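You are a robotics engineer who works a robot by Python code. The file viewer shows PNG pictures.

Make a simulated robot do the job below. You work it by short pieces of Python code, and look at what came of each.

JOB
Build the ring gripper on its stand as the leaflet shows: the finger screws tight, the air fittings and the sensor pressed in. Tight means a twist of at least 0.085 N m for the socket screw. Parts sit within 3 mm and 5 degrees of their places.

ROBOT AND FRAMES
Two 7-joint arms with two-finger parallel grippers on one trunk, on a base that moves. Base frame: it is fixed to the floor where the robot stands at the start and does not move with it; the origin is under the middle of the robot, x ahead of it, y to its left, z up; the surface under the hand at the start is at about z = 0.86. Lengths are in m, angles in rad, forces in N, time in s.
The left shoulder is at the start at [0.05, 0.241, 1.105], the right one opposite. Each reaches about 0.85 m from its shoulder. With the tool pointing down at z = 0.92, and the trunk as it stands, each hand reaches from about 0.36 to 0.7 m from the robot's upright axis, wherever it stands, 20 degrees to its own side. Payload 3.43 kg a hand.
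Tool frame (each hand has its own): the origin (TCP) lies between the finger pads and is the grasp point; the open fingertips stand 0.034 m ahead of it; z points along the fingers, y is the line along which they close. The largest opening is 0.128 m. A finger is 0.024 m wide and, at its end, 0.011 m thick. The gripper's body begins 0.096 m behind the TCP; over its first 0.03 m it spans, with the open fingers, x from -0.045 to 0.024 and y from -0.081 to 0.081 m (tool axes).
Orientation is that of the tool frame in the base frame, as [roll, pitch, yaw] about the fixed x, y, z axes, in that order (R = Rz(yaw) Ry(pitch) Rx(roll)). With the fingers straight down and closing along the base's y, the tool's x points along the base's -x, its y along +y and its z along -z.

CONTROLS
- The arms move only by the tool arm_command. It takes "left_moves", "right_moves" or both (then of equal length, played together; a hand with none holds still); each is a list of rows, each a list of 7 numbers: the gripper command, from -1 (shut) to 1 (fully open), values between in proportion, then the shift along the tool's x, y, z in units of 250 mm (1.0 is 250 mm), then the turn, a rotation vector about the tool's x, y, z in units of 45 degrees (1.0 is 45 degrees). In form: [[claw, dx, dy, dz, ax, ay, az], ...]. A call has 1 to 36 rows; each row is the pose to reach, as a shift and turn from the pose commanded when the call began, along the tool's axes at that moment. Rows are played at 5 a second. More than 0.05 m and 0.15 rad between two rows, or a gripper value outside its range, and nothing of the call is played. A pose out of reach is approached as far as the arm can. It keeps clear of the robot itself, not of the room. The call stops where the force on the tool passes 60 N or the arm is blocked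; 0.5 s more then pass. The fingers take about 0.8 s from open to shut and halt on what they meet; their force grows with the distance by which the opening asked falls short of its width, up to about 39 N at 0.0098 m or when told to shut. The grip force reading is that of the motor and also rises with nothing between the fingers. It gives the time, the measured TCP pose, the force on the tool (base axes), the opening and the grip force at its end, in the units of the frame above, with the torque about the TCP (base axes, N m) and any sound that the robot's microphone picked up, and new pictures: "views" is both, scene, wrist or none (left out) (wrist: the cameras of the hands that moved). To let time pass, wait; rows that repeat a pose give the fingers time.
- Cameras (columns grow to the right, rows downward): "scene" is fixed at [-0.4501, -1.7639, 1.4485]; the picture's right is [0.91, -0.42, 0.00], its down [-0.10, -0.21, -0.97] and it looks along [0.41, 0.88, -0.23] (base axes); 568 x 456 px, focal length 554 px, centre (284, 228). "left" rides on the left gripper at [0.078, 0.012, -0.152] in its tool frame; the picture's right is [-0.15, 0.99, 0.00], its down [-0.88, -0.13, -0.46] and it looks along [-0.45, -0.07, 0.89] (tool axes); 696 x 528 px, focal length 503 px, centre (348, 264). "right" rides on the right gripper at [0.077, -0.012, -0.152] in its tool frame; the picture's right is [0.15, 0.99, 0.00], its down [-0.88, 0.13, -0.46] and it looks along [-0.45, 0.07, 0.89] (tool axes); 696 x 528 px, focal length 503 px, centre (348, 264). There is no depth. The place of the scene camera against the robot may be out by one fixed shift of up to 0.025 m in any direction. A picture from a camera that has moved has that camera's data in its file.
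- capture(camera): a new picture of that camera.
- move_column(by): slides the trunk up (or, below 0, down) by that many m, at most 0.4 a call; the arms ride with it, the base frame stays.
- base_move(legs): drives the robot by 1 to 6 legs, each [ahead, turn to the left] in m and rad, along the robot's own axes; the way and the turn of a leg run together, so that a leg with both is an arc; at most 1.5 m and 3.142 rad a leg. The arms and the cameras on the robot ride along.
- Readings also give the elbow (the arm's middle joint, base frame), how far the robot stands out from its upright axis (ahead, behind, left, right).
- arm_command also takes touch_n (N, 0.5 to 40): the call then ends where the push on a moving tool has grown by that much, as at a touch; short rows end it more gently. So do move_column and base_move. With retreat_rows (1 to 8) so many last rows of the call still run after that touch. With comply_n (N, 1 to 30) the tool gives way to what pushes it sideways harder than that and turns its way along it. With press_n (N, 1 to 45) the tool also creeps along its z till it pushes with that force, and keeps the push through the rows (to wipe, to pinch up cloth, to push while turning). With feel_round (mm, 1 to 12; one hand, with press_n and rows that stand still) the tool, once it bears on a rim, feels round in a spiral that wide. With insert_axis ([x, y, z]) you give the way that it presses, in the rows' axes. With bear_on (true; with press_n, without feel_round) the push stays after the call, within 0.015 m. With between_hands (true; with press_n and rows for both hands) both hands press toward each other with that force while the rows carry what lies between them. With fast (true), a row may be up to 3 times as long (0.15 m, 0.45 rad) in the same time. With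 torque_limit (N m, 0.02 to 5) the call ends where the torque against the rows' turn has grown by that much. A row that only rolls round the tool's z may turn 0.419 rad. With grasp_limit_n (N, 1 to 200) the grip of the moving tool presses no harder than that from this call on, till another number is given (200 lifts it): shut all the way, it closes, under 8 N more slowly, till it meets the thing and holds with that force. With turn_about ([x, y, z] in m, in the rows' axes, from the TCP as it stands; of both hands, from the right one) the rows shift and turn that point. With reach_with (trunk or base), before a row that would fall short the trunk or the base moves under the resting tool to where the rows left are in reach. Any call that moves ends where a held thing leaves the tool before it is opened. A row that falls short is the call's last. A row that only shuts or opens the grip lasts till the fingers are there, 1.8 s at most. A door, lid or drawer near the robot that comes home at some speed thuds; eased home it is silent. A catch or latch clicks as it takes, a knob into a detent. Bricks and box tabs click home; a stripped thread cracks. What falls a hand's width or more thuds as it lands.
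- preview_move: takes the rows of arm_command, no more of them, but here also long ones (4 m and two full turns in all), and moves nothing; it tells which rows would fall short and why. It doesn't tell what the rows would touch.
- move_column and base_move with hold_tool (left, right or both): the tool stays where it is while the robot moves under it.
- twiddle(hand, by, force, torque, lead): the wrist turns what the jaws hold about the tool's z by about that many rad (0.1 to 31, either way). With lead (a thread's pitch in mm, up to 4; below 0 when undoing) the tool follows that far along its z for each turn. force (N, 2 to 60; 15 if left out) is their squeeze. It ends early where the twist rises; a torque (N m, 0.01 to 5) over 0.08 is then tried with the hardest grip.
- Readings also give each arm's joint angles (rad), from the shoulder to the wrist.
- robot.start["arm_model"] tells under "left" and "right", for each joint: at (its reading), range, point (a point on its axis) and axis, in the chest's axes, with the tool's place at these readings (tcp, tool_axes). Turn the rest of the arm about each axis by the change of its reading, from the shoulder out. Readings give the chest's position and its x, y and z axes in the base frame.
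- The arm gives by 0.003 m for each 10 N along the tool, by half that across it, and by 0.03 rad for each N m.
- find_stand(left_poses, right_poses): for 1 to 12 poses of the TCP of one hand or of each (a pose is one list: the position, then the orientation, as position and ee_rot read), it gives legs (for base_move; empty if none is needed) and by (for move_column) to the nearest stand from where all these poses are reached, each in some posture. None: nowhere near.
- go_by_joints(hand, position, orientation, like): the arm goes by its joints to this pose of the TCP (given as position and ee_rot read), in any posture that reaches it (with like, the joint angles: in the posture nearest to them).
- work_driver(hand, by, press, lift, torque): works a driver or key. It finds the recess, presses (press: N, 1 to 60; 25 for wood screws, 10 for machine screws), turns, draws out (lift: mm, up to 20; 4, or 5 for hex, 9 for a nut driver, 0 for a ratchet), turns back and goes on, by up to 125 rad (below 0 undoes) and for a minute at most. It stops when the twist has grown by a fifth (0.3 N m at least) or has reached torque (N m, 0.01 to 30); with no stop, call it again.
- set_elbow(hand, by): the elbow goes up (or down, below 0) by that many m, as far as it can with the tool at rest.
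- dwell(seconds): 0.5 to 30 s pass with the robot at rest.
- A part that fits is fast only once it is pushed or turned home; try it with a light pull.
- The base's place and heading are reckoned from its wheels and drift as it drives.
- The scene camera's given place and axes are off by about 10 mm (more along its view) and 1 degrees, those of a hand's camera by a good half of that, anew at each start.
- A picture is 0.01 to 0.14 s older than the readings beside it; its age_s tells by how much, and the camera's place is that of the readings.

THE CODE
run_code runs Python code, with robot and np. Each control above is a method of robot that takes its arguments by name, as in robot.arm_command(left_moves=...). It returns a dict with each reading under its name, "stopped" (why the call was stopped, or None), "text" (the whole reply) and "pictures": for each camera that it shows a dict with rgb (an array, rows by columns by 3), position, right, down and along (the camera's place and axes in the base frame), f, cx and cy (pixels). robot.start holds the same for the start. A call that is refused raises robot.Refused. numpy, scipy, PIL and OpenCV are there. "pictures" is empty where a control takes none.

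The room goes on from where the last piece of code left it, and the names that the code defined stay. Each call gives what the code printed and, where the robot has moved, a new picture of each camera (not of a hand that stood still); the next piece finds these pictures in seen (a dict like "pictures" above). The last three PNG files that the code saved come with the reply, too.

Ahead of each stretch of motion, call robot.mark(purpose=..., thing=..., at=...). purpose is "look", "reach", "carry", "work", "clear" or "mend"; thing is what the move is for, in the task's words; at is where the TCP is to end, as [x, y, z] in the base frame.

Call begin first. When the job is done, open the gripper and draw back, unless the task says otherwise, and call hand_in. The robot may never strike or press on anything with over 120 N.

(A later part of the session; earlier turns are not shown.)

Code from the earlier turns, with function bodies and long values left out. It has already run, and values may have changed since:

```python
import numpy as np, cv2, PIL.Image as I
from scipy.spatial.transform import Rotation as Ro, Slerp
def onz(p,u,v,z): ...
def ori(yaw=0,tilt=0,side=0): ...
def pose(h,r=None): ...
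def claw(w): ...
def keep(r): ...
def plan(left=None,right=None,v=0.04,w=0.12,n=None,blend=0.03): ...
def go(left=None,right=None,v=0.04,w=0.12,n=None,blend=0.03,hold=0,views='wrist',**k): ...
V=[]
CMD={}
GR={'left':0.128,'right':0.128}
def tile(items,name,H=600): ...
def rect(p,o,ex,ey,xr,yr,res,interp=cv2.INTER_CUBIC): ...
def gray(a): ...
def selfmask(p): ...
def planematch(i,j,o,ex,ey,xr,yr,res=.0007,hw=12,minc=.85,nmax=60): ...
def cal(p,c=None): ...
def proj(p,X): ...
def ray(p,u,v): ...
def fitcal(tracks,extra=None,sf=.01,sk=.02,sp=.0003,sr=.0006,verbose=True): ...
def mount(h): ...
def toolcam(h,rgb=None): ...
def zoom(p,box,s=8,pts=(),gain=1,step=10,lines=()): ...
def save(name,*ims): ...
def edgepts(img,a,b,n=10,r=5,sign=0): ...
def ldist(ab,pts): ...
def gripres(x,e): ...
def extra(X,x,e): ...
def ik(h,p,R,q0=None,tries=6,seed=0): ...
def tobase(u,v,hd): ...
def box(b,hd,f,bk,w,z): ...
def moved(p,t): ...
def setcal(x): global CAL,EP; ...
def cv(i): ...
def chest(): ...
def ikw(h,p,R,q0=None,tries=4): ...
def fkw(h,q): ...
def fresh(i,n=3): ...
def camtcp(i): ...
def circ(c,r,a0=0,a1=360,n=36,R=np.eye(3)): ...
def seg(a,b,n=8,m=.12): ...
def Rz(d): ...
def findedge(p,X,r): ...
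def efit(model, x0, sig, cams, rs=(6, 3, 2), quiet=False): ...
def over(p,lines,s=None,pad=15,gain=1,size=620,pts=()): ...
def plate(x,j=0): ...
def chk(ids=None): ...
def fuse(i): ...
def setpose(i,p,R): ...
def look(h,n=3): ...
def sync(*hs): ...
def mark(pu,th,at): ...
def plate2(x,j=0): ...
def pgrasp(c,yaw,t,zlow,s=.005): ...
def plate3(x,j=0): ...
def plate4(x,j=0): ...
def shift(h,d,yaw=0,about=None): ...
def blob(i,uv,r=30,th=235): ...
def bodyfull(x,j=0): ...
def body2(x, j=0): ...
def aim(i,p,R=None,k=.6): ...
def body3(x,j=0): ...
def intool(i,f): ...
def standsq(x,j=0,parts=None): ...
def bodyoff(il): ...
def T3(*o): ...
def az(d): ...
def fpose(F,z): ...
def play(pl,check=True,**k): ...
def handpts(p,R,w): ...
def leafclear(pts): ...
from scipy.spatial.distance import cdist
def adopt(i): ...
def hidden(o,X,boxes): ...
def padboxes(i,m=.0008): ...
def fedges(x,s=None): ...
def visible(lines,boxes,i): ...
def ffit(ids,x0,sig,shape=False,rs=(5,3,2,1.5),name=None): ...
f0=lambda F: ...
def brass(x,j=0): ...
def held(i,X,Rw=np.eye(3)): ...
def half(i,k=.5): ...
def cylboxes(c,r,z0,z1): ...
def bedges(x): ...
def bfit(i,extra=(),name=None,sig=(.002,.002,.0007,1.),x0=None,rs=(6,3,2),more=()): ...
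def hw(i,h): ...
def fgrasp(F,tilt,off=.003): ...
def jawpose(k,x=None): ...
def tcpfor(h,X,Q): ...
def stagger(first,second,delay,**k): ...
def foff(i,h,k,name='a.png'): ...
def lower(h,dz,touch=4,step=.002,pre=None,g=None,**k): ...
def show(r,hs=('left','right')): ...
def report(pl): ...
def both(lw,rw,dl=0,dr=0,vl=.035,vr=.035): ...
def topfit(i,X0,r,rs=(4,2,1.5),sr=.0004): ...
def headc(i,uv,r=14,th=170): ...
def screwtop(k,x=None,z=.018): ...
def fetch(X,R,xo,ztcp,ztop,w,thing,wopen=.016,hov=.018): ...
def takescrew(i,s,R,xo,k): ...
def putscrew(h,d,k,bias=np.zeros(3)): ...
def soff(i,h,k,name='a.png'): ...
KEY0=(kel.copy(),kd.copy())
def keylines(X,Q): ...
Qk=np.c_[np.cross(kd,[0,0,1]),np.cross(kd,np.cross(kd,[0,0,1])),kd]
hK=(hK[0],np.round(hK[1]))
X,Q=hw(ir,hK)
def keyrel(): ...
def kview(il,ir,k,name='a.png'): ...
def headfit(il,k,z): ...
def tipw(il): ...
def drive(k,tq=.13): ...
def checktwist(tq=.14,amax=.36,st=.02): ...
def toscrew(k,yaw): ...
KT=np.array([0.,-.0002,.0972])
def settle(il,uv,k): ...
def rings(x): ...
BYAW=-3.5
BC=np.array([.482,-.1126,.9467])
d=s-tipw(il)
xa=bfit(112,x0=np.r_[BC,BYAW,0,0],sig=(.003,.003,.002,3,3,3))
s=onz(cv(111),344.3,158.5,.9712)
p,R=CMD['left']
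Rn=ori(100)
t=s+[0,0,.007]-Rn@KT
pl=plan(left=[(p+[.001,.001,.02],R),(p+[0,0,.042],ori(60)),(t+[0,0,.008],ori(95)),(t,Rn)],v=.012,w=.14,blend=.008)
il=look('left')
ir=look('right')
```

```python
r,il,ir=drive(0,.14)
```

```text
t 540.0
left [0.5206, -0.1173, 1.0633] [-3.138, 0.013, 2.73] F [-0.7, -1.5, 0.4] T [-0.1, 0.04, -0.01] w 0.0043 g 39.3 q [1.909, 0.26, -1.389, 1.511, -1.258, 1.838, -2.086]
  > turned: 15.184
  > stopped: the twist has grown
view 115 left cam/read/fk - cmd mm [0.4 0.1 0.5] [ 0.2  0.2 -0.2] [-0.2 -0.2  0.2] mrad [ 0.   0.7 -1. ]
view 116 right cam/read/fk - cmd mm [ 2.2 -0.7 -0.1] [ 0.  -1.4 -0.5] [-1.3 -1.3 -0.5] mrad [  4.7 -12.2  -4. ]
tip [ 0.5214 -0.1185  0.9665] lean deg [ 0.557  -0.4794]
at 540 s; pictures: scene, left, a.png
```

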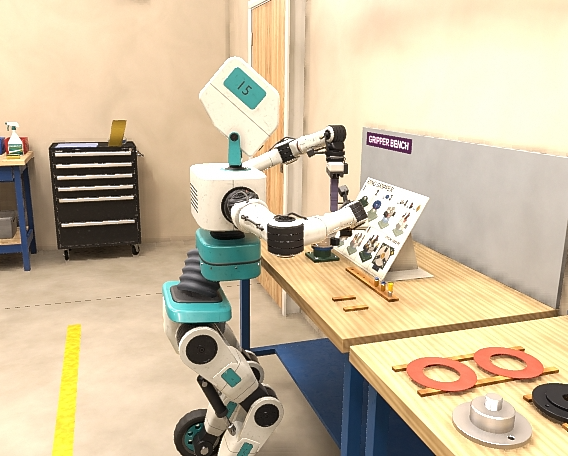

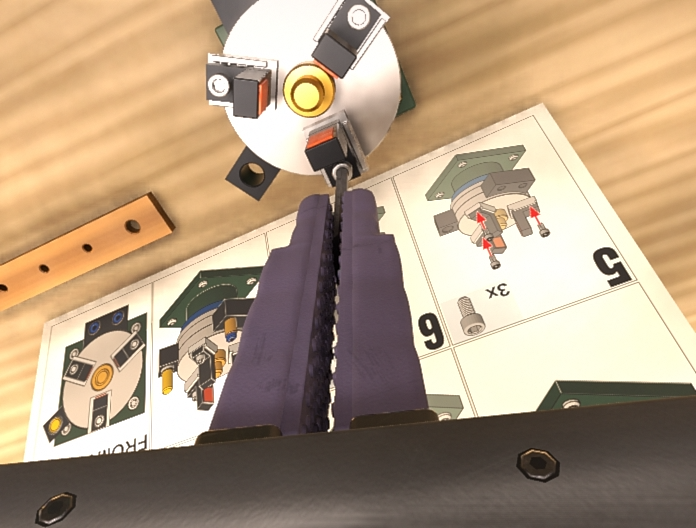

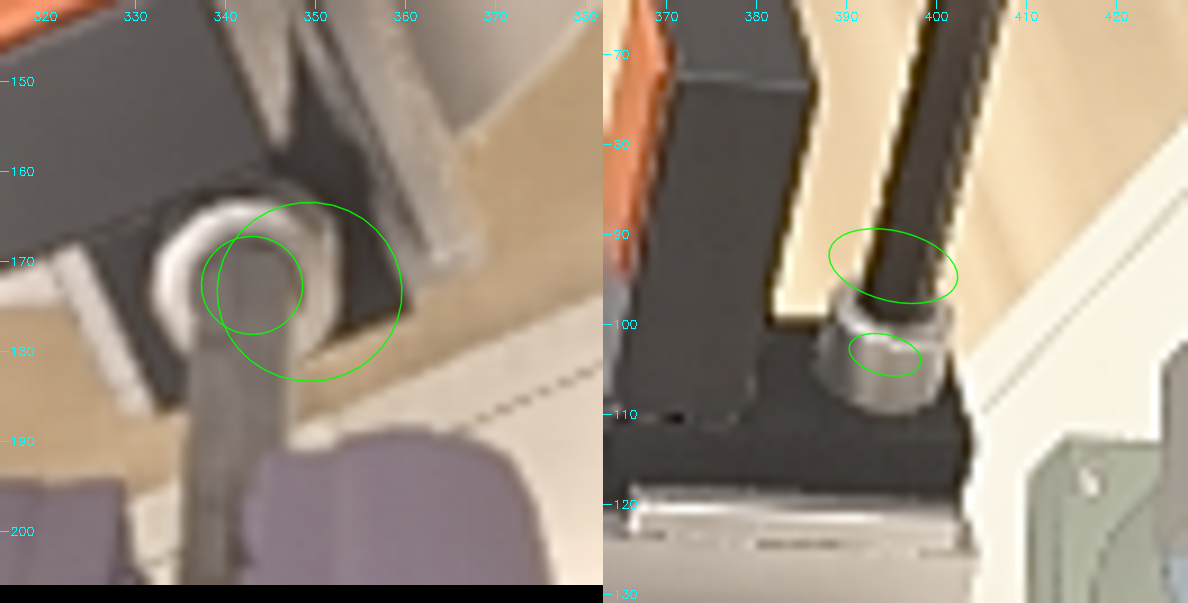

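```python
r=checktwist();assert r['stopped']
p,R=CMD['left'];T_=np.array(r['left_ft_torque']);lat=np.array([-T_[1],T_[0],0])/.097*.0003;print(lat)
mark('clear','socket screw',p+[0,0,.01])
pts=[(p+lat,Rz(3.2)@R,0.),(p+lat,Rz(3.2)@R,0.)]+[(p+lat+[0,0,z],Rz(3.2)@R,0.) for z in(.001,.002,.003,.004,.005,.007,.009)]
r=play({'left':pts},touch_n=2.2);il=look('left');ir=look('right');kview(il,ir,0);print(tipw(il))
xa=bfit(ir,x0=np.r_[BC,-6,0,0],sig=(.003,.003,.002,3,3,3));xb_=bfit(il,x0=np.r_[BC,-6],sig=(.002,.002,.001,2))
```

```text
t 542.7
left [0.5207, -0.1168, 1.0633] [-3.137, 0.017, 2.537] F [-0.6, -1.7, -0.3] T [-0.08, 0.04, 0.09] w 0.0043 g 38.9 q [1.988, 0.276, -1.494, 1.517, -1.182, 1.758, -2.304]
  > stopped in row 11 (left hand): the torque grew by the amount asked; the commanded pose is now the measured one
turned [ 0.0039 -0.0032  0.193 ]
[-0.0001 -0.0002  0.    ]
t 544.8
left [0.5199, -0.1166, 1.0719] [-3.139, 0.017, 2.593] F [-0.6, -0.1, -0.7] T [0.0, 0.02, -0.04] w 0.0042 g 39.2 q [2.005, 0.265, -1.489, 1.497, -1.169, 1.773, -2.255]
view 117 left cam/read/fk - cmd mm [-0.  -0.5  0.2] [-0.5  0.6 -0.5] [-1.1 -1.2  0. ] mrad [ 1.7 -0.6 -2.7]
view 118 right cam/read/fk - cmd mm [ 2.4 -0.6 -0.1] [ 0.2 -1.3 -0.5] [-1.1 -1.1 -0.5] mrad [  4.7 -11.8  -3.7]
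[ 0.5209 -0.1188  0.9751]
fit [ 0.4817 -0.1124  0.9481 -7.2938 -0.1879  0.4014] sd [0.0001 0.0004 0.0003 0.1809 0.1741 0.191 ] rms 0.33
fit [ 0.4815 -0.1129  0.9469 -7.7646] sd [0.     0.0001 0.0002 0.0559] rms 0.23
at 545 s; pictures: scene, left, a.png
```

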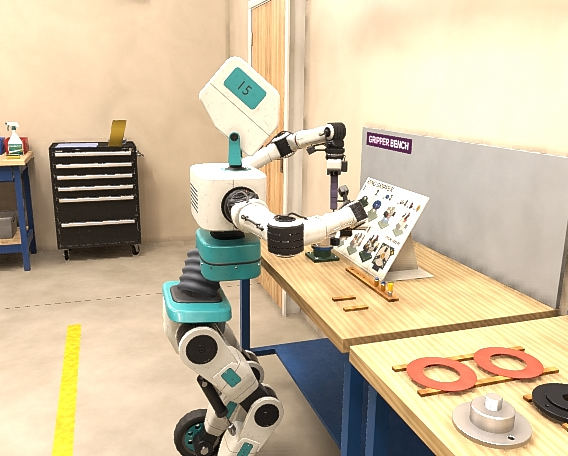

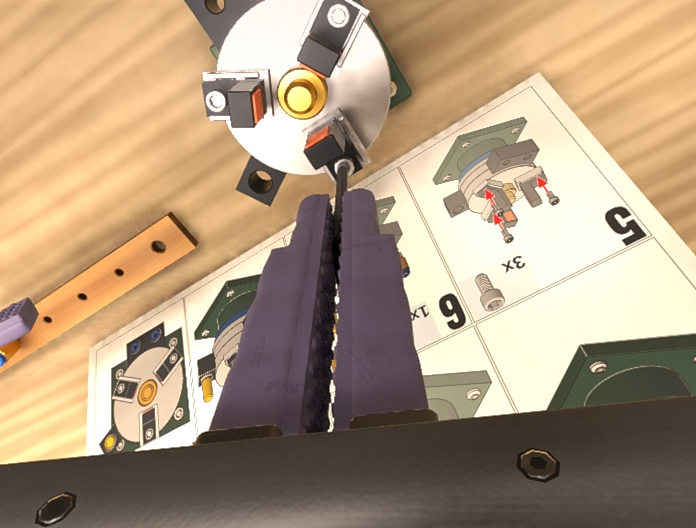

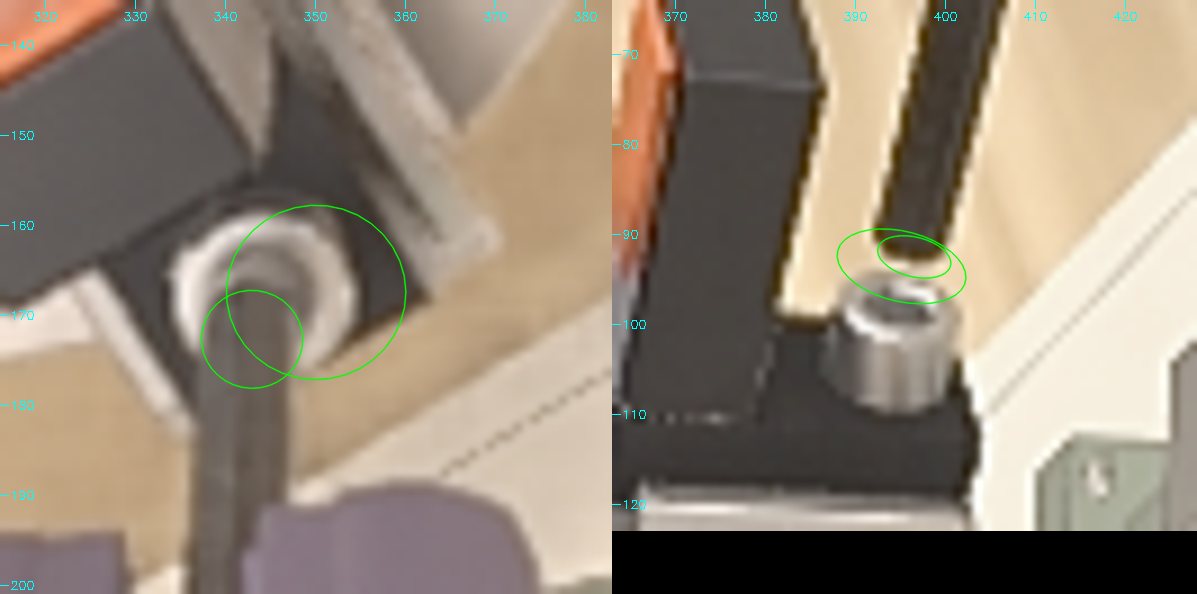

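```python
def torows(h,pts):
    p0,Rc=CMD[h];o=[];last=np.zeros(3)
    for p,R,g in pts:
        v=Ro.from_matrix(Rc.T@R).as_rotvec();n=np.linalg.norm(v)
        if n>1e-6:
            v2=v*(1-2*np.pi/n)
            if np.linalg.norm(v2-last)<np.linalg.norm(v-last): v=v2
        last=v;o.append([claw(g)]+list(map(float,Rc.T@(p-p0)/.25))+list(map(float,v/(np.pi/4))))
    return o
BYAW=-7.5;BC=np.array([.4816,-.1129,.9467]);half(117);half(118,.8)
Rh=ori(-108,-42);ph=np.array([.41,-.23,1.03])-Rh@[0,0,.03];hK2=(np.array([.049,0,.0285]),hK[1]);Xe=ph+Rh@hK2[0];Qe=Rh@hK2[1];Rl=Qe@np.diag([-1,-1,1]);pH=Xe-Rl@[0,0,.0045]
hKL=(np.array([0,0,.0045]),np.diag([-1.,-1,1]))
p,R=CMD['left']
lw=[(p+[0,0,.04],ori(-25)),([.48,-.13,1.125],ori(70)),(pH+[.01,.03,.04],ori(150,0,-25)),(pH,Rl)]
rw=[([.395,-.33,1.06],ori(-108,-52),.04),(ph-Rh[:,2]*.04,Rh,.03)]
pl=plan(left=lw,right=rw,w=.125,v=.02,blend=.012);report(pl);tp=np.array([p+R@KT for p,R,g in pl['left']]);print(tp[::2],min(cdist([t],handpts(*b)).min() for t,b in zip(tp,pl['right'])))
mark('carry','hex key',pH);play(pl);ir=look('right');il=look('left')
X,Q=hw(il,hKL);save('a.png',over(cv(ir),keylines(X,Q),pad=45,gain=1.6,size=700));print(held(ir,X,Q))
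```

```text
39 rows; clear [0.113 0.121 0.028]
[[ 0.521  -0.1184  0.9837]
 [ 0.5191 -0.1179  1.0143]
 [ 0.5133 -0.1197  1.0173]
 [ 0.5073 -0.1216  1.0192]
 [ 0.5014 -0.1235  1.0211]
 [ 0.4955 -0.1253  1.023 ]
 [ 0.4895 -0.1272  1.0248]
 [ 0.4836 -0.129   1.0267]
 [ 0.4798 -0.1312  1.0265]
 [ 0.4782 -0.1326  1.024 ]
 [ 0.4753 -0.1326  1.0222]
 [ 0.471  -0.1316  1.0208]
 [ 0.4648 -0.13    1.0198]
 [ 0.4568 -0.1282  1.0191]
 [ 0.4459 -0.1417  1.0098]
 [ 0.434  -0.1684  0.9979]
 [ 0.4227 -0.1958  0.9918]
 [ 0.4125 -0.2225  0.9914]
 [ 0.4041 -0.2472  0.9961]
 [ 0.3997 -0.2617  1.0017]] 0.053712009830204376
Traceback (most recent call last):
  File "code100", line 18, in <module>
    mark('carry','hex key',pH);play(pl);ir=look('right');il=look('left')
                               ~~~~^^^^
  File "code49", line 13, in play
    t=robot.preview_move(**a)['text']
      ~~~~~~~~~~~~~~~~~~^^^^^
Refused: the rows must be a list of 1 to 36 entries
at 545 s; pictures: none, as the robot has not moved
```

```python
lw=[(p+[0,0,.045],ori(-20)),([.475,-.14,1.13],ori(70)),(pH+[.005,.02,.045],ori(145,0,-25)),(pH,Rl)]
pl=plan(left=lw,right=rw,w=.135,v=.028,blend=.012);report(pl);tp=np.array([p+R@KT for p,R,g in pl['left']]);print(tp[::3],min(cdist([t],handpts(*b)).min() for t,b in zip(tp,pl['right'])))
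mark('carry','hex key',pH);play(pl);ir=look('right');il=look('left')
X,Q=hw(il,hKL);save('a.png',over(cv(ir),keylines(X,Q),pad=45,gain=1.6,size=700));print(held(ir,X,Q))
```

```text
35 rows; clear [0.115 0.121 0.028]
[[ 0.5209 -0.1184  0.9871]
 [ 0.5137 -0.1208  1.0219]
 [ 0.5024 -0.1265  1.0251]
 [ 0.491  -0.1322  1.0283]
 [ 0.4796 -0.1379  1.0316]
 [ 0.474  -0.1426  1.0299]
 [ 0.4698 -0.1436  1.0266]
 [ 0.4614 -0.1417  1.0248]
 [ 0.4473 -0.1455  1.019 ]
 [ 0.4282 -0.1839  0.9987]
 [ 0.4118 -0.2233  0.9929]
 [ 0.4009 -0.2572  0.9998]] 0.053712009830204376
t 552.3
left [0.4243, -0.1928, 1.0672] [2.308, -0.001, -0.311] F [-0.1, 0.0, -0.2] T [0.05, 0.0, 0.03] w 0.0042 g 39.1 q [2.225, 0.562, -1.908, 1.988, -0.522, 0.691, 0.833]
right [0.3941, -0.2739, 1.0807] [3.139, -0.742, 1.257] F [0.3, 0.1, 0.5] T [0.04, 0.02, 0.03] w 0.0322 g 0.1 q [2.108, 1.318, -1.566, 2.264, -0.845, 1.187, -0.393]
view 119 right cam/read/fk - cmd mm [-0.5 -0.2 -1.7] [-1.4  0.6 -1.3] [-1.  -0.2 -1.5] mrad [ 7.7 -3.9 -2.3]
view 120 left cam/read/fk - cmd mm [ 2.1  1.7 -0.9] [2.3 0.3 0.3] [ 1.2  0.5 -0. ] mrad [ 3.7 -1.8  4.1]
(array([0.0505, 0.0023, 0.069 ]), array([[-0.0042, -0.0044, -1.    ],
       [-1.    , -0.0049,  0.0043],
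       [-0.0049,  1.    , -0.0044]]))
at 552 s; pictures: scene, right, left, a.png
```

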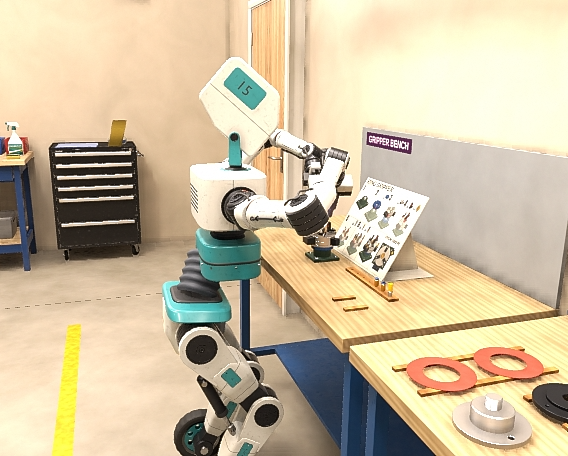

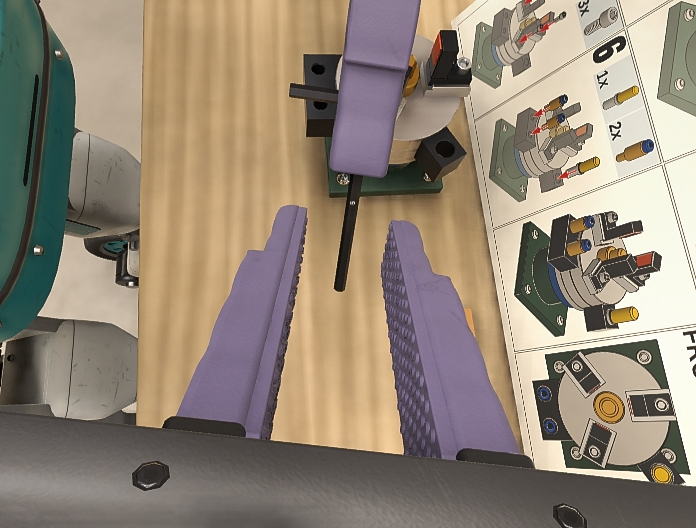

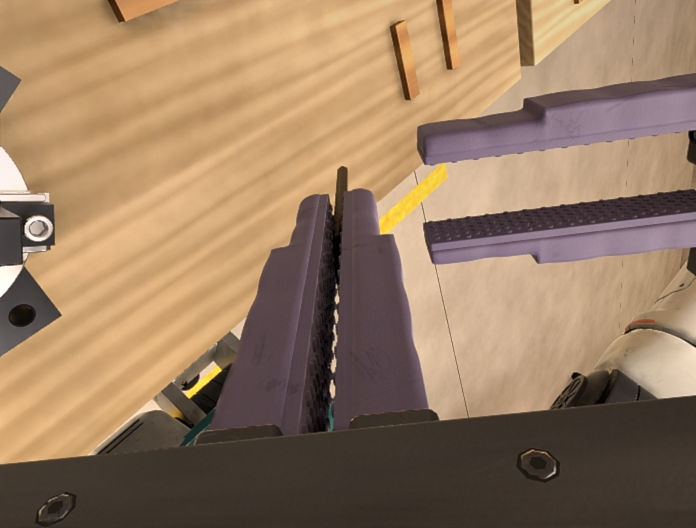

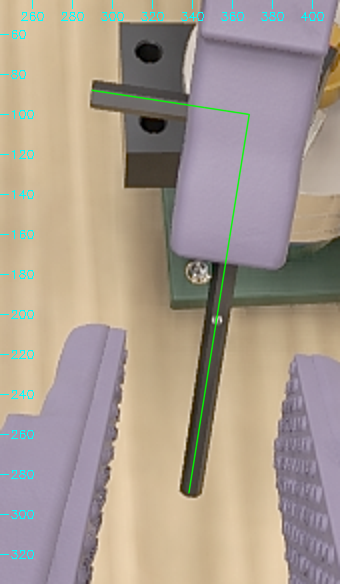

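```python
t=held(119,X,Q)[0]+[-.001,0,0];p,R=CMD['right'];g=p+R@(t-[.048,0,.0292])
mark('reach','hex key',g);go(right=[(g,R,.018)],v=.015);ir=look('right');il=look('left');X,Q=hw(il,hKL);t=held(ir,X,Q)[0];print(t)
if abs(t[1])>.001 or abs(t[2]-.029)>.0015:
    p,R=CMD['right'];go(right=[(p+R@[0,t[1]*.7,(t[2]-.029)*.7],R)],n=1)
r=go(right=[(None,None,0.)],n=1);ir=look('right');il=look('left');X,Q=hw(il,hKL);print(held(ir,X,Q)[0]);save('a.png',over(cv(ir),keylines(X,Q),pad=45,gain=1.6,size=700))
```

```text
right err mm [-1.9  1.2 -1.6] rad [ 0.0022 -0.0027 -0.0024]
t 553.7
right [0.4044, -0.2477, 1.0518] [3.139, -0.736, 1.256] F [0.4, 0.2, -0.4] T [0.0, 0.01, 0.0] w 0.0188 g 0.2 q [2.08, 1.246, -1.644, 2.311, -0.941, 1.059, -0.342]
view 121 right cam/read/fk - cmd mm [-0.5  0.5 -1.5] [-1.9  1.2 -1.6] [-0.8  0.8 -1. ] mrad [ 1.5 -1.1 -1.8]
view 122 left cam/read/fk - cmd mm [ 2.   2.1 -0.9] [2.2 0.6 0.2] [2.7 0.7 0.7] mrad [ 4.6 -3.2  4. ]
[0.0494 0.0007 0.0287]
right err mm [-0.8  0.8 -1.1] rad [ 0.0011 -0.0063  0.0003]
t 555.2
right [0.4055, -0.2481, 1.0523] [3.134, -0.736, 1.262] F [1.8, -0.4, 0.1] T [0.02, -0.03, 0.06] w 0.0046 g 39.1 q [2.08, 1.246, -1.644, 2.311, -0.944, 1.059, -0.344]
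view 123 right cam/read/fk - cmd mm [ 0.1  2.8 -1.3] [-0.8  0.8 -1.1] [-0.3  0.5 -1.1] mrad [ 0.5 -6.1 -0.5]
view 124 left cam/read/fk - cmd mm [ 2.   2.8 -0.9] [2.  0.8 0.1] [1.9 0.8 1. ] mrad [ 4.8  0.1 -0.1]
[ 0.0489 -0.0001  0.0284]
at 555 s; pictures: scene, right, a.png
```

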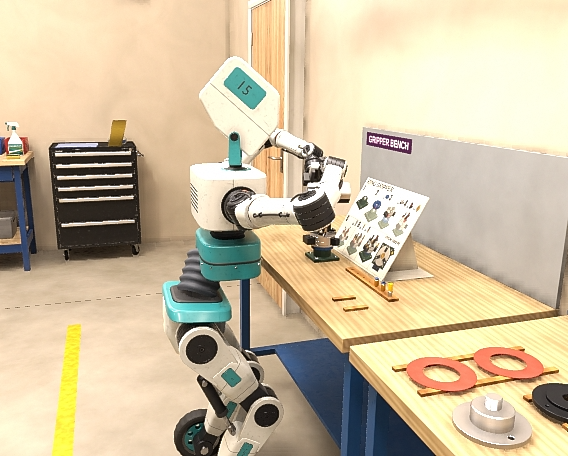

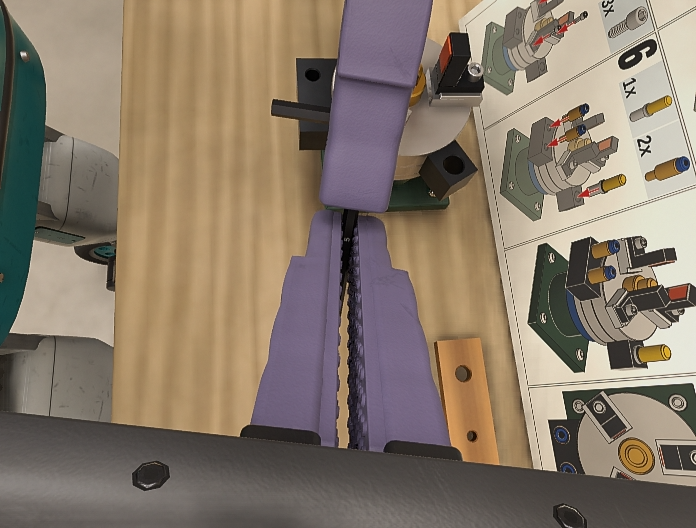

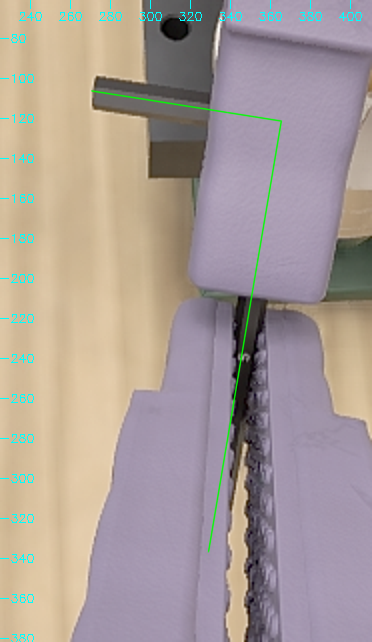

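```python
hK3=(np.array([.0485,0,.0286]),hK[1]);half(123,.8);half(124,.8)
mark('clear','hex key',[.44,-.15,1.11]);go(left=[(None,None,.02)],n=1)
RHo=ori(262.5,65);LOW=np.array([.0117,0,.034])
def holdpose(k,z=0): return BC+Rz(BYAW+120*k)@[.023,0,.008+.0355+z]-RHo@LOW
pL,Rl=CMD['left'];pr,Rh=CMD['right'];kel,kd=KEY0;tK,RK=tcpfor(hK3,kel,Qk);print(tK)
lw=[(pL-Rl[:,2]*.05,Rl,.02),(holdpose(0,.075)+[-.02,.01,0],Slerp([0,1],Ro.from_matrix([Rl,RHo]))(.55).as_matrix(),.008),(holdpose(0,.05),RHo,.002),(holdpose(0,.012),RHo,.002)]
rw=[(pr+[-.005,-.04,.0],ori(-116,-38)),([.395,-.36,1.04],ori(-160,-20)),([.36,-.48,1.0],ori(-240,-5)),(tK+[0,0,.05],RK),(tK+[0,0,.012],RK)]
a=plan(left=lw,v=.025,w=.1,blend=.015)['left'];b=[(pr,Rh,0.)]*3+plan(right=rw,w=.135,blend=.02)['right'];n=max(len(a),len(b));pl={'left':a+[a[-1]]*(n-len(a)),'right':b+[b[-1]]*(n-len(b))};report(pl)
print(min(handpts(*q)[:,2].min() for q in a))
mark('carry','hex key',tK);play(pl);ir=look('right');il=look('left')
X,Q=hw(ir,hK3);print((kel-X)*1000,(holdpose(0)-V[il]['pose'][0])*1000);save('a.png',over(cv(ir),keylines(X,Q),pad=45,gain=1.6,size=700))
```

```text
left err mm [ 0.5 -0.4  0.1] rad [0.002  0.0012 0.0082]
t 556.0
left [0.4241, -0.1924, 1.0671] [2.309, 0.003, -0.306] F [0.8, 0.4, 0.6] T [-0.04, 0.02, -0.01] w 0.0203 g 0.0 q [2.227, 0.562, -1.911, 1.991, -0.524, 0.688, 0.838]
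[ 0.3342 -0.5187  0.8988]
29 rows; clear [0.065 0.172 0.02 ]
0.9890639697036586
t 562.4
left [0.5065, -0.0893, 1.0263] [3.129, 1.139, 1.431] F [-0.6, 0.2, 1.0] T [-0.04, 0.0, -0.03] w 0.0021 g 0.1 q [2.161, 0.963, -2.222, 2.033, -0.141, 0.602, 1.719]
right [0.3328, -0.5184, 0.9115] [3.138, 0.006, -1.797] F [0.3, 0.2, 0.9] T [-0.02, -0.01, -0.03] w 0.0048 g 24.4 q [2.121, 1.66, -1.939, 2.251, -1.487, 1.74, 2.26]
view 125 right cam/read/fk - cmd mm [ 0.8 -0.5  1.4] [-1.4  0.3  0.7] [-0.2 -0.2  1.1] mrad [5.7 2.3 0.3]
view 126 left cam/read/fk - cmd mm [ 0.1  1.9 -0.3] [-1.3  1.  -0.9] [-1.   0.5  0.5] mrad [-4.3 -4.8  3.2]
[  0.3123   0.0148 -12.8078] [  0.7336  -1.0954 -11.7915]
at 562 s; pictures: scene, right, left, a.png
```

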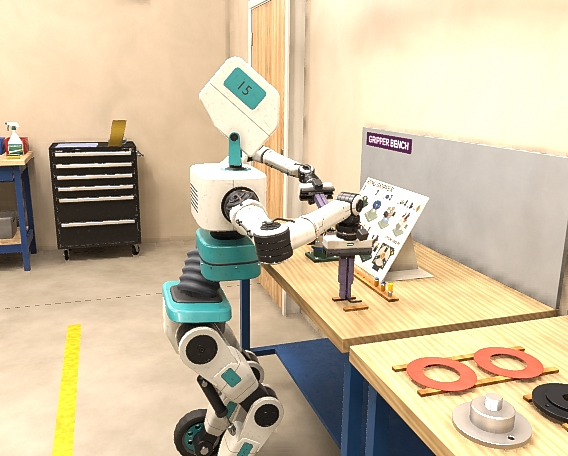

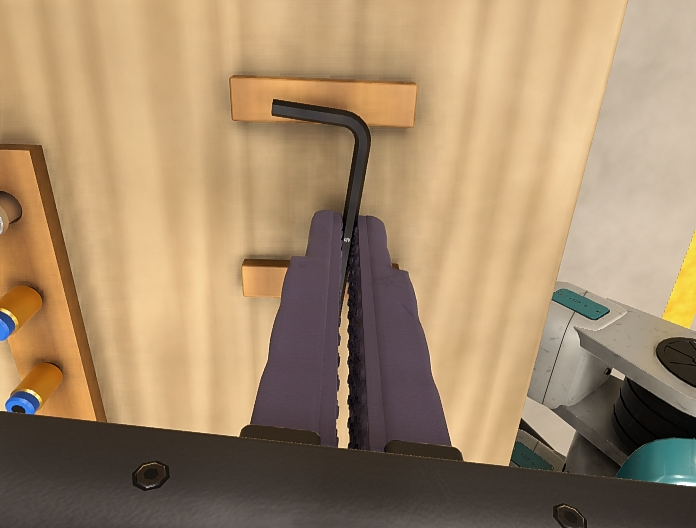

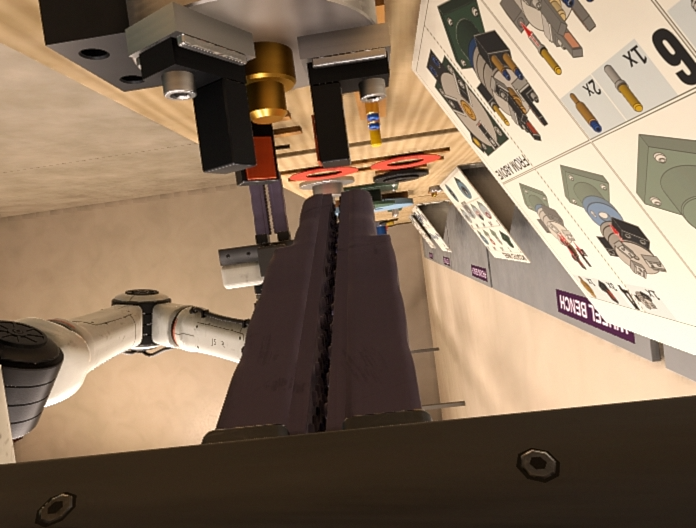

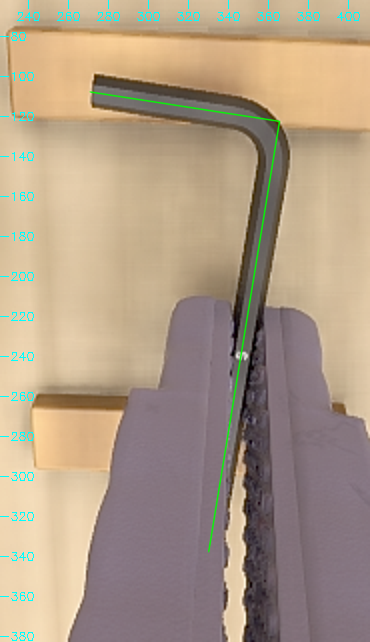

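```python
r=lower('right',.0075,2,step=.0015,pre=shift('right',[0,0,-.0055]))
pr=CMD['right'][0];mark('clear','hex key',pr+[0,0,.04]);go(right=[(None,None,.016)],n=1)
RF=ori(BYAW-270);F0=np.array([.4822,-.4577,.894]);g=np.r_[F0[:2],.876+.034]
pl=plan(right=[(pr+[0,0,.05],None,.018),(g+[-.03,0,.075],RF,.03),(g+[0,0,.06],RF,.03),(g+[0,0,.028],RF,.03)],v=.03,blend=.02);print(leafclear([(g,RF,.03)]));report(pl)
mark('reach','air fitting',g);play(pl);ir=look('right')
save('a.png',zoom(ir,(300,20,420,260),4),zoom(68,(0,260,90,400),6))
```

```text
went mm [-0.6 -0.3 -7.3]
t 564.5
right [0.3336, -0.519, 0.898] [3.138, 0.006, -1.797] F [-1.2, 0.2, 0.4] T [0.0, -0.01, 0.0] w 0.0048 g 24.4 q [2.091, 1.669, -1.955, 2.258, -1.518, 1.705, 2.255]
  > stopped in row 6 (right hand): the force on the tool changed by as much as was asked; the commanded pose now lies on the row's line, as far along as the tool got
right err mm [-0.7 -0.3 -0.7] rad [0.0067 0.0022 0.0011]
t 565.3
right [0.3335, -0.519, 0.898] [3.138, 0.006, -1.797] F [-0.4, 0.5, -0.6] T [0.0, -0.01, -0.01] w 0.0158 g 0.0 q [2.091, 1.669, -1.955, 2.258, -1.517, 1.705, 2.255]
0.031
10 rows; clear [0.045]
t 567.7
right [0.4802, -0.4581, 0.9364] [3.137, 0.0, -1.704] F [0.5, 0.5, -0.1] T [0.0, -0.02, 0.0] w 0.03 g 0.1 q [1.988, 1.075, -1.88, 1.843, -1.363, 1.581, 2.299]
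view 127 right cam/read/fk - cmd mm [-0.7 -2.3  0.4] [-2.  -0.4 -1.6] [-2.1  0.3 -1.5] mrad [ 0.6  4.8 -3. ]
at 568 s; pictures: scene, right, a.png
```

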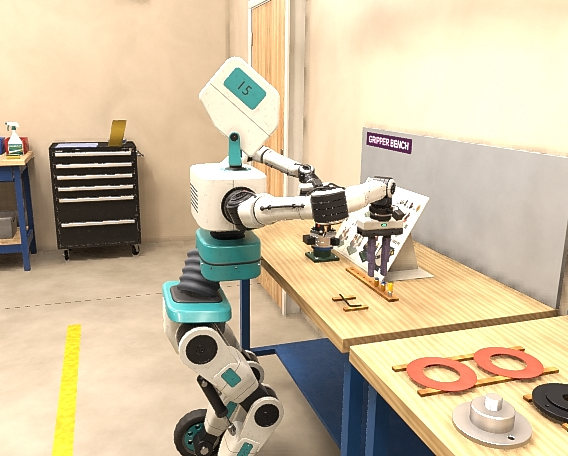

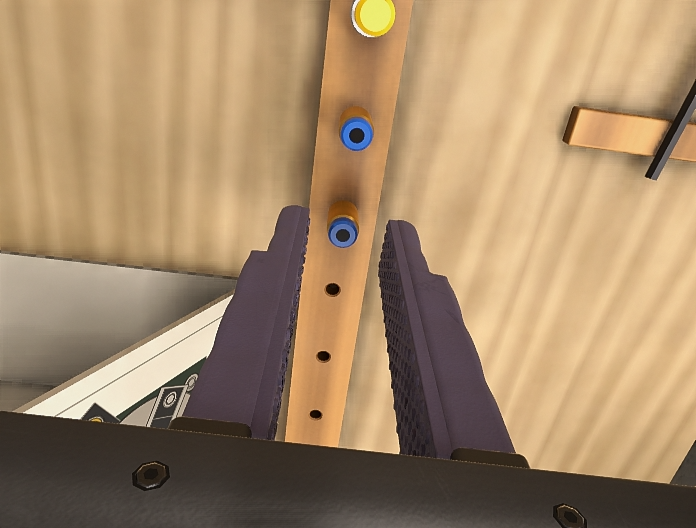

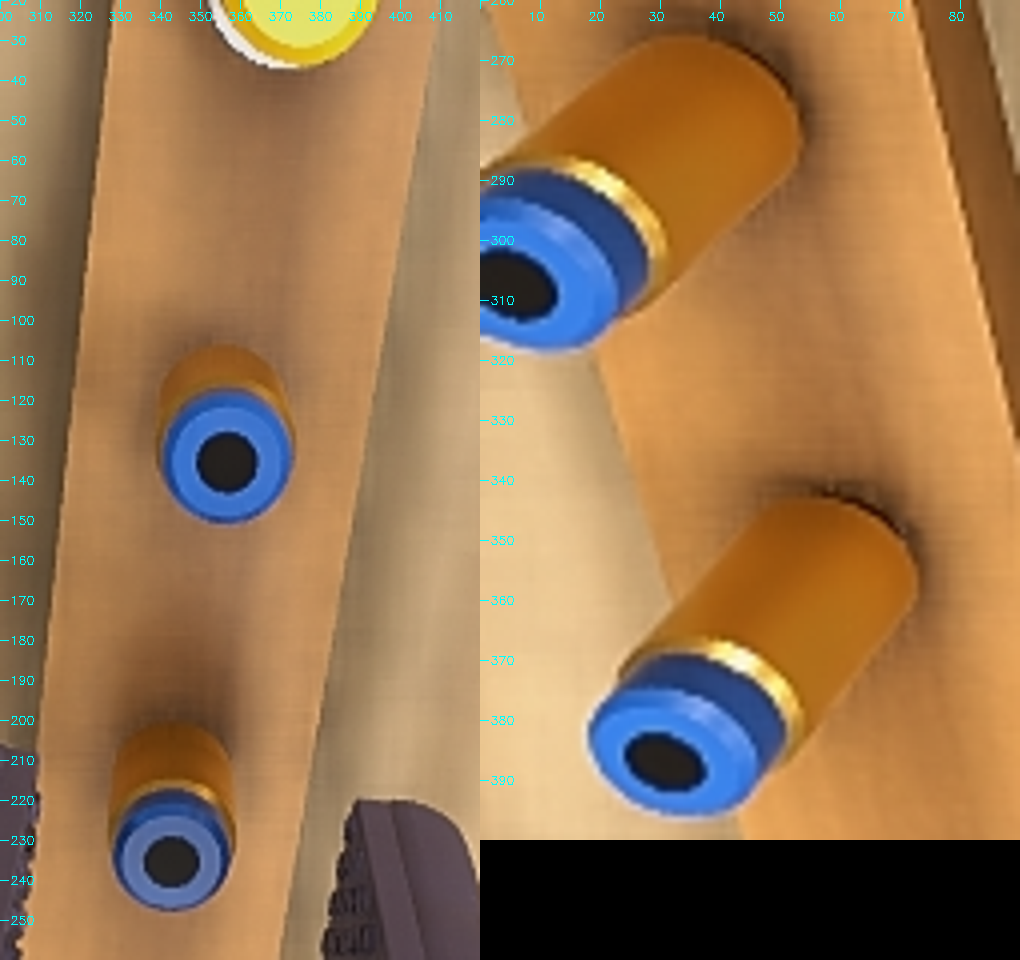

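```python
f1=T3((127,342.8,235.5),(68,31,387),(19,502.3,181.2));f2=T3((127,356.7,135.4),(68,5.5,308),(19,573,191.3));FZ=(f1[2]+f2[2])/2
xs=efit(lambda x,j:[circ([*f1[:2],x[0]],x[1],-190,-70,20) if j==0 else circ([*f1[:2],x[0]],x[1],-160,-30,20)],[.871,.007],[.003,.0003],[cv(68),cv(127)],(5,3,2));FLEN=FZ-xs[0];print(FZ,FLEN)
def port(k,x=None):
    x=np.r_[BC,BYAW] if x is None else x
    return x[:3]+(Rz(x[3])@[-.056,.014*k,-.004] if k else Rz(x[3]-60)@[.057,0,-.004])
def poff(i,h,k,L,rs,name='a.png'):
    X,Q=hw(i,h);sh=X-Q[:,2]*L[0];tip=X-Q[:,2]*L[1]
    xf=bfit(i,cylboxes(X,.0085,-L[1],0),sig=(.002,.002,.0007,2));t=port(k,xf);d=t-tip;print('tip to port mm',d*1000,'shoulder gap',(sh-t)[2]*1000)
    L_=[circ(t,rs+.0006),circ(X,.003),circ(sh,.007),circ(tip,rs)];il=look('left')
    save(name,over(cv(i),L_,pad=25,gain=2),over(cv(il),L_,pad=25,gain=2));return d
def takepart(i,s,ztip,k,L,rs,rtop,thing):
    g=np.r_[s[:2],ztip+.034];p,Rc=aim(i,g,RF);p=.8*p+.2*g
    go(right=[(p+[0,0,.02],Rc,.028),(p,Rc,.022)],v=.013,blend=.004);r=go(right=[(None,None,0.)],n=1,grasp_limit_n=200);i=look('right');half(i,.7)
    assert .011<r['right_gripper_width']<.016
    h=held(i,topfit(i,s,rtop,(5,3,1.5)));print(h[0])
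    t=port(k)+[0,0,L[1]]-RF@h[0];pr=CMD['right'][0]
    pl=plan(right=[(pr+[0,0,.05],None),(np.r_[t[0]*.5+.22,-.33,1.03],RF),(t+[0,-.07,.04],RF),(t+[0,0,.036],RF),(t+[0,0,.012],RF)],v=.033,blend=.02)
    assert report({**pl,'left':[(*CMD['left'],.002)]*len(pl['right'])})>.015
    mark('carry',thing,t);play(pl);i=look('right');return h,poff(i,h,k,L,rs)
LF=(FLEN,FZ-.8595)
hF,d=takepart(127,onz(cv(127),342.8,235.5,FZ),.8765,1,LF,.0037,.003,'air fitting')
```

```text
[ 0.4823 -0.4574  0.8958] [0.8 0.5 0.5]
[ 0.4775 -0.499   0.8961] [0.8 0.5 0.6]
fit [0.8729 0.0075] sd [0.0002 0.0001] rms 0.45
0.8959892207336686 0.02305602816731156
right err mm [-2.1 -0.6 -0.6] rad [-0.0023 -0.0024 -0.0031]
t 569.0
right [0.4807, -0.4577, 0.9106] [-3.136, -0.002, -1.703] F [-0.4, 0.8, -0.8] T [0.03, -0.05, -0.01] w 0.023 g 0.2 q [1.972, 1.079, -1.944, 1.868, -1.401, 1.501, 2.309]
right err mm [-2.  -0.7 -0.6] rad [-0.0025 -0.0034 -0.0071]
t 569.5
right [0.4808, -0.4578, 0.9106] [-3.135, -0.002, -1.707] F [-0.2, -0.7, -0.1] T [-0.01, 0.02, -0.03] w 0.0122 g 39.3 q [1.972, 1.079, -1.943, 1.868, -1.401, 1.501, 2.309]
view 128 right cam/read/fk - cmd mm [ 0.1 -0.1 -0.8] [-2.  -0.7 -0.6] [-2.5  0.2 -2.1] mrad [-1.1 -2.1 -5.9]
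fit [ 0.4816 -0.4575  0.003 ] sd [0.     0.0001 0.    ] rms 0.08
[ 0.0002 -0.0002  0.0141]
16 rows; clear [0.039 0.065 0.036]
t 573.2
right [0.4291, -0.0919, 1.0065] [3.139, 0.001, -1.695] F [-0.2, -0.2, -0.3] T [0.01, 0.01, -0.02] w 0.0122 g 39.3 q [2.302, 0.098, -1.848, 1.759, -0.86, 1.306, 3.007]
view 129 right cam/read/fk - cmd mm [ 2.2 -2.   1.7] [ 1.4 -0.4  1.3] [ 0.2 -0.7  0.8] mrad [0.3 3.6 5.7]
fit [ 0.4817 -0.112   0.9469 -7.6259] sd [0.     0.     0.0001 0.0422] rms 0.34
tip to port mm [ -0.7506   1.9381 -13.0457] shoulder gap 26.4783250997217
view 130 left cam/read/fk - cmd mm [ 0.1  1.9 -0.2] [-1.4  1.1 -0.8] [-2.9  1.5 -1.1] mrad [-4.2 -4.5  2.6]
at 573 s; pictures: scene, right, a.png
```

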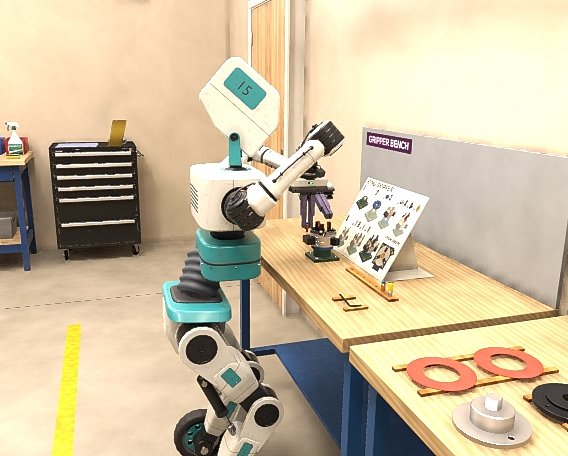

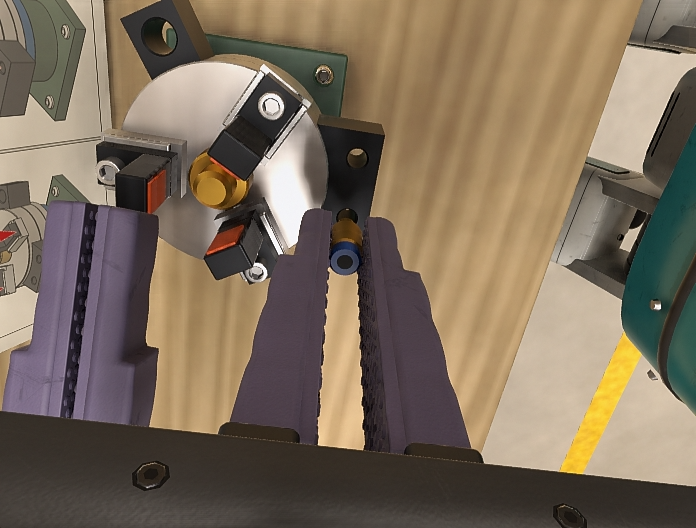

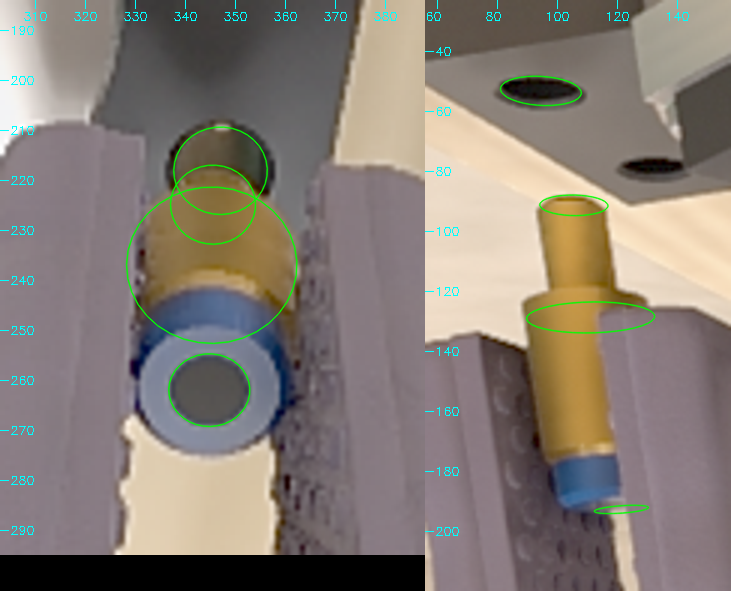

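```python
LF=(.0245,LF[1]);half(130,.8)
go(right=[shift('right',np.r_[d[:2]*.7,d[2]+.003])],left=[(holdpose(0,.0015)+[.0005,-.001,0],RHo)],v=.012)
def press(h,F,n=6,**k):
    R=CMD[h][1];ax=list(map(float,R.T@[0,0,-1]));p0=pose(h)[0]
    r=keep(robot.arm_command(**{h+'_moves':[[claw(GR[h]),0,0,0,0,0,0]]*n},press_n=F,insert_axis=ax,**k));show(r,[h]);sync(h);print('went mm',np.round((pose(h)[0]-p0)*1000,1));return r
mark('work','gripper body',holdpose(0));r=press('left',18,6,bear_on=True)
ir=look('right');d=poff(ir,hF,1,LF,.0037)
```

```text
left err mm [-0.3 -1.1  1. ] rad [-0.0052 -0.0046  0.0025]
right err mm [ 1.2 -0.6  1.8] rad [-0.0017  0.0028  0.0077]
t 573.9
left [0.508, -0.0924, 1.0177] [3.129, 1.139, 1.431] F [-0.2, 0.2, 0.2] T [0.02, -0.03, -0.01] w 0.0021 g 0.2 q [2.126, 0.955, -2.215, 2.026, -0.14, 0.588, 1.693]
right [0.4284, -0.0908, 0.997] [3.139, -0.002, -1.694] F [0.0, -0.8, 0.0] T [0.0, 0.03, 0.0] w 0.0122 g 39.1 q [2.309, 0.082, -1.878, 1.772, -0.855, 1.267, 3.005]
t 575.3
left [0.5075, -0.0923, 1.0154] [3.11, 1.159, 1.416] F [0.9, -0.2, 17.1] T [-0.49, 0.04, 0.01] w 0.0021 g 0.1 q [2.096, 0.967, -2.197, 2.028, -0.133, 0.579, 1.665]
went mm [-0.5  0.1 -2.3]
view 131 right cam/read/fk - cmd mm [ 1.4 -1.8  2.2] [-0.5 -0.7  2.3] [ 0.5 -1.2  1.5] mrad [0.3 3.7 5.9]
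fit [ 0.4817 -0.1126  0.9476 -7.6395] sd [0.     0.     0.0001 0.0408] rms 0.29
tip to port mm [ 0.5476  0.2549 -3.0279] shoulder gap 15.016618926666059
view 132 left cam/read/fk - cmd mm [-1.3  1.4  0.1] [-0.7  0.3 -0.6] [ 0.7 -0.3  0.6] mrad [ 0.5 -0.7 -0.8]
at 575 s; pictures: scene, right, left, a.png
```

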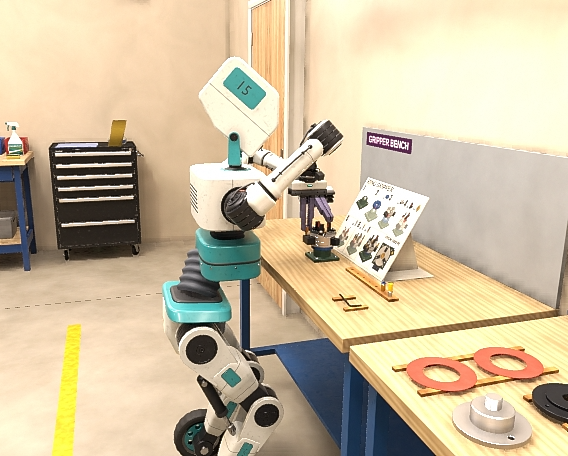

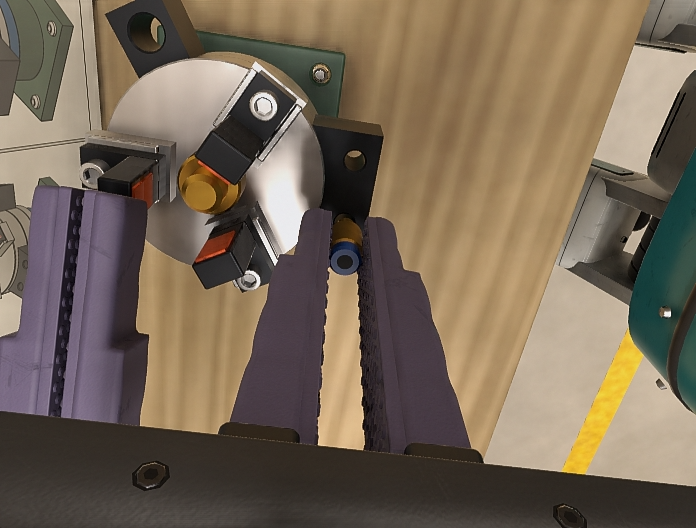

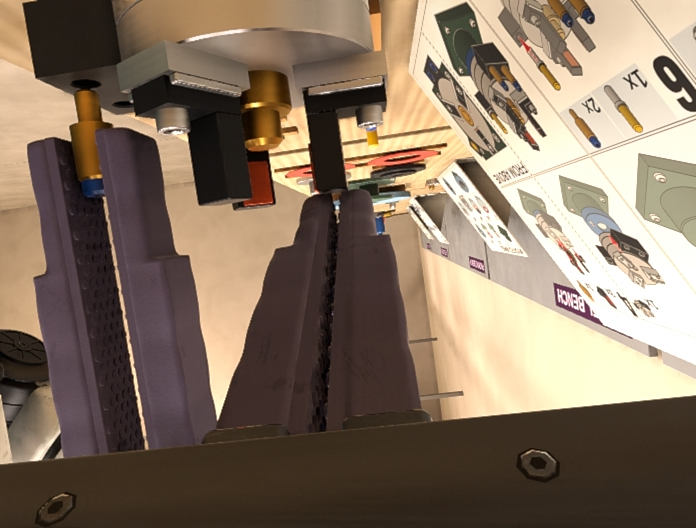

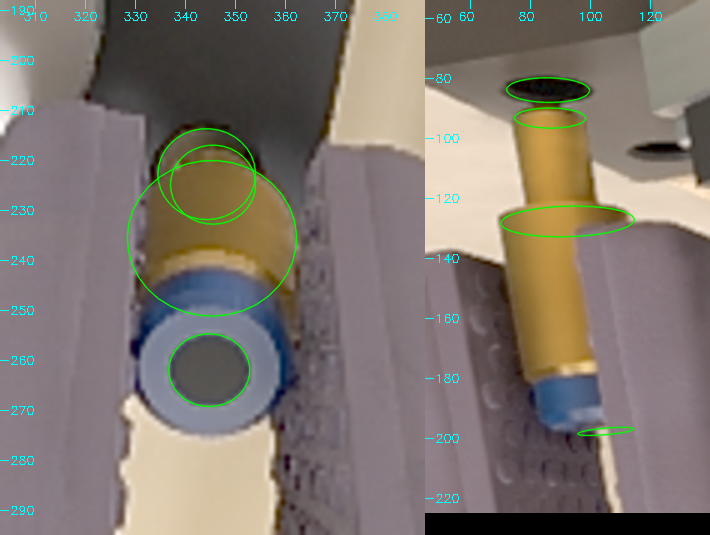

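```python
mark('work','air fitting',CMD['right'][0]-[0,0,.015])
r=lower('right',.019,6,step=.0016,pre=shift('right',np.r_[d[:2]*.7,0]));ir=look('right');d=poff(ir,hF,1,LF,.0037);print(r['left_ft_force'])
```

```text
went mm [-0.8 -1.1 -3.5]
t 577.2
right [0.4268, -0.0911, 0.9917] [-3.14, 0.001, -1.696] F [1.7, 0.2, 0.7] T [-0.03, -0.07, 0.02] w 0.0122 g 38.9 q [2.417, 0.037, -1.99, 1.78, -0.735, 1.166, 2.922]
  > stopped in row 7 (right hand): the force on the tool changed by as much as was asked; the commanded pose now lies on the row's line, as far along as the tool got
view 133 right cam/read/fk - cmd mm [0.4 0.2 1.5] [-0.8 -1.1 -0.7] [ 0.  -1.4  0.7] mrad [ 0.6 -0.2  5.5]
fit [ 0.4823 -0.1122  0.9472 -7.6524] sd [0.     0.     0.0001 0.0403] rms 0.31
tip to port mm [1.17   0.0183 0.8233] shoulder gap 11.165765134207861
view 134 left cam/read/fk - cmd mm [-1.   1.1  0.1] [-0.3  0.  -0.6] [ 0.9 -0.3  0.5] mrad [-1.2 -0.9 -1.5]
[-0.1, 0.1, 19.1]
at 577 s; pictures: scene, right, a.png
```

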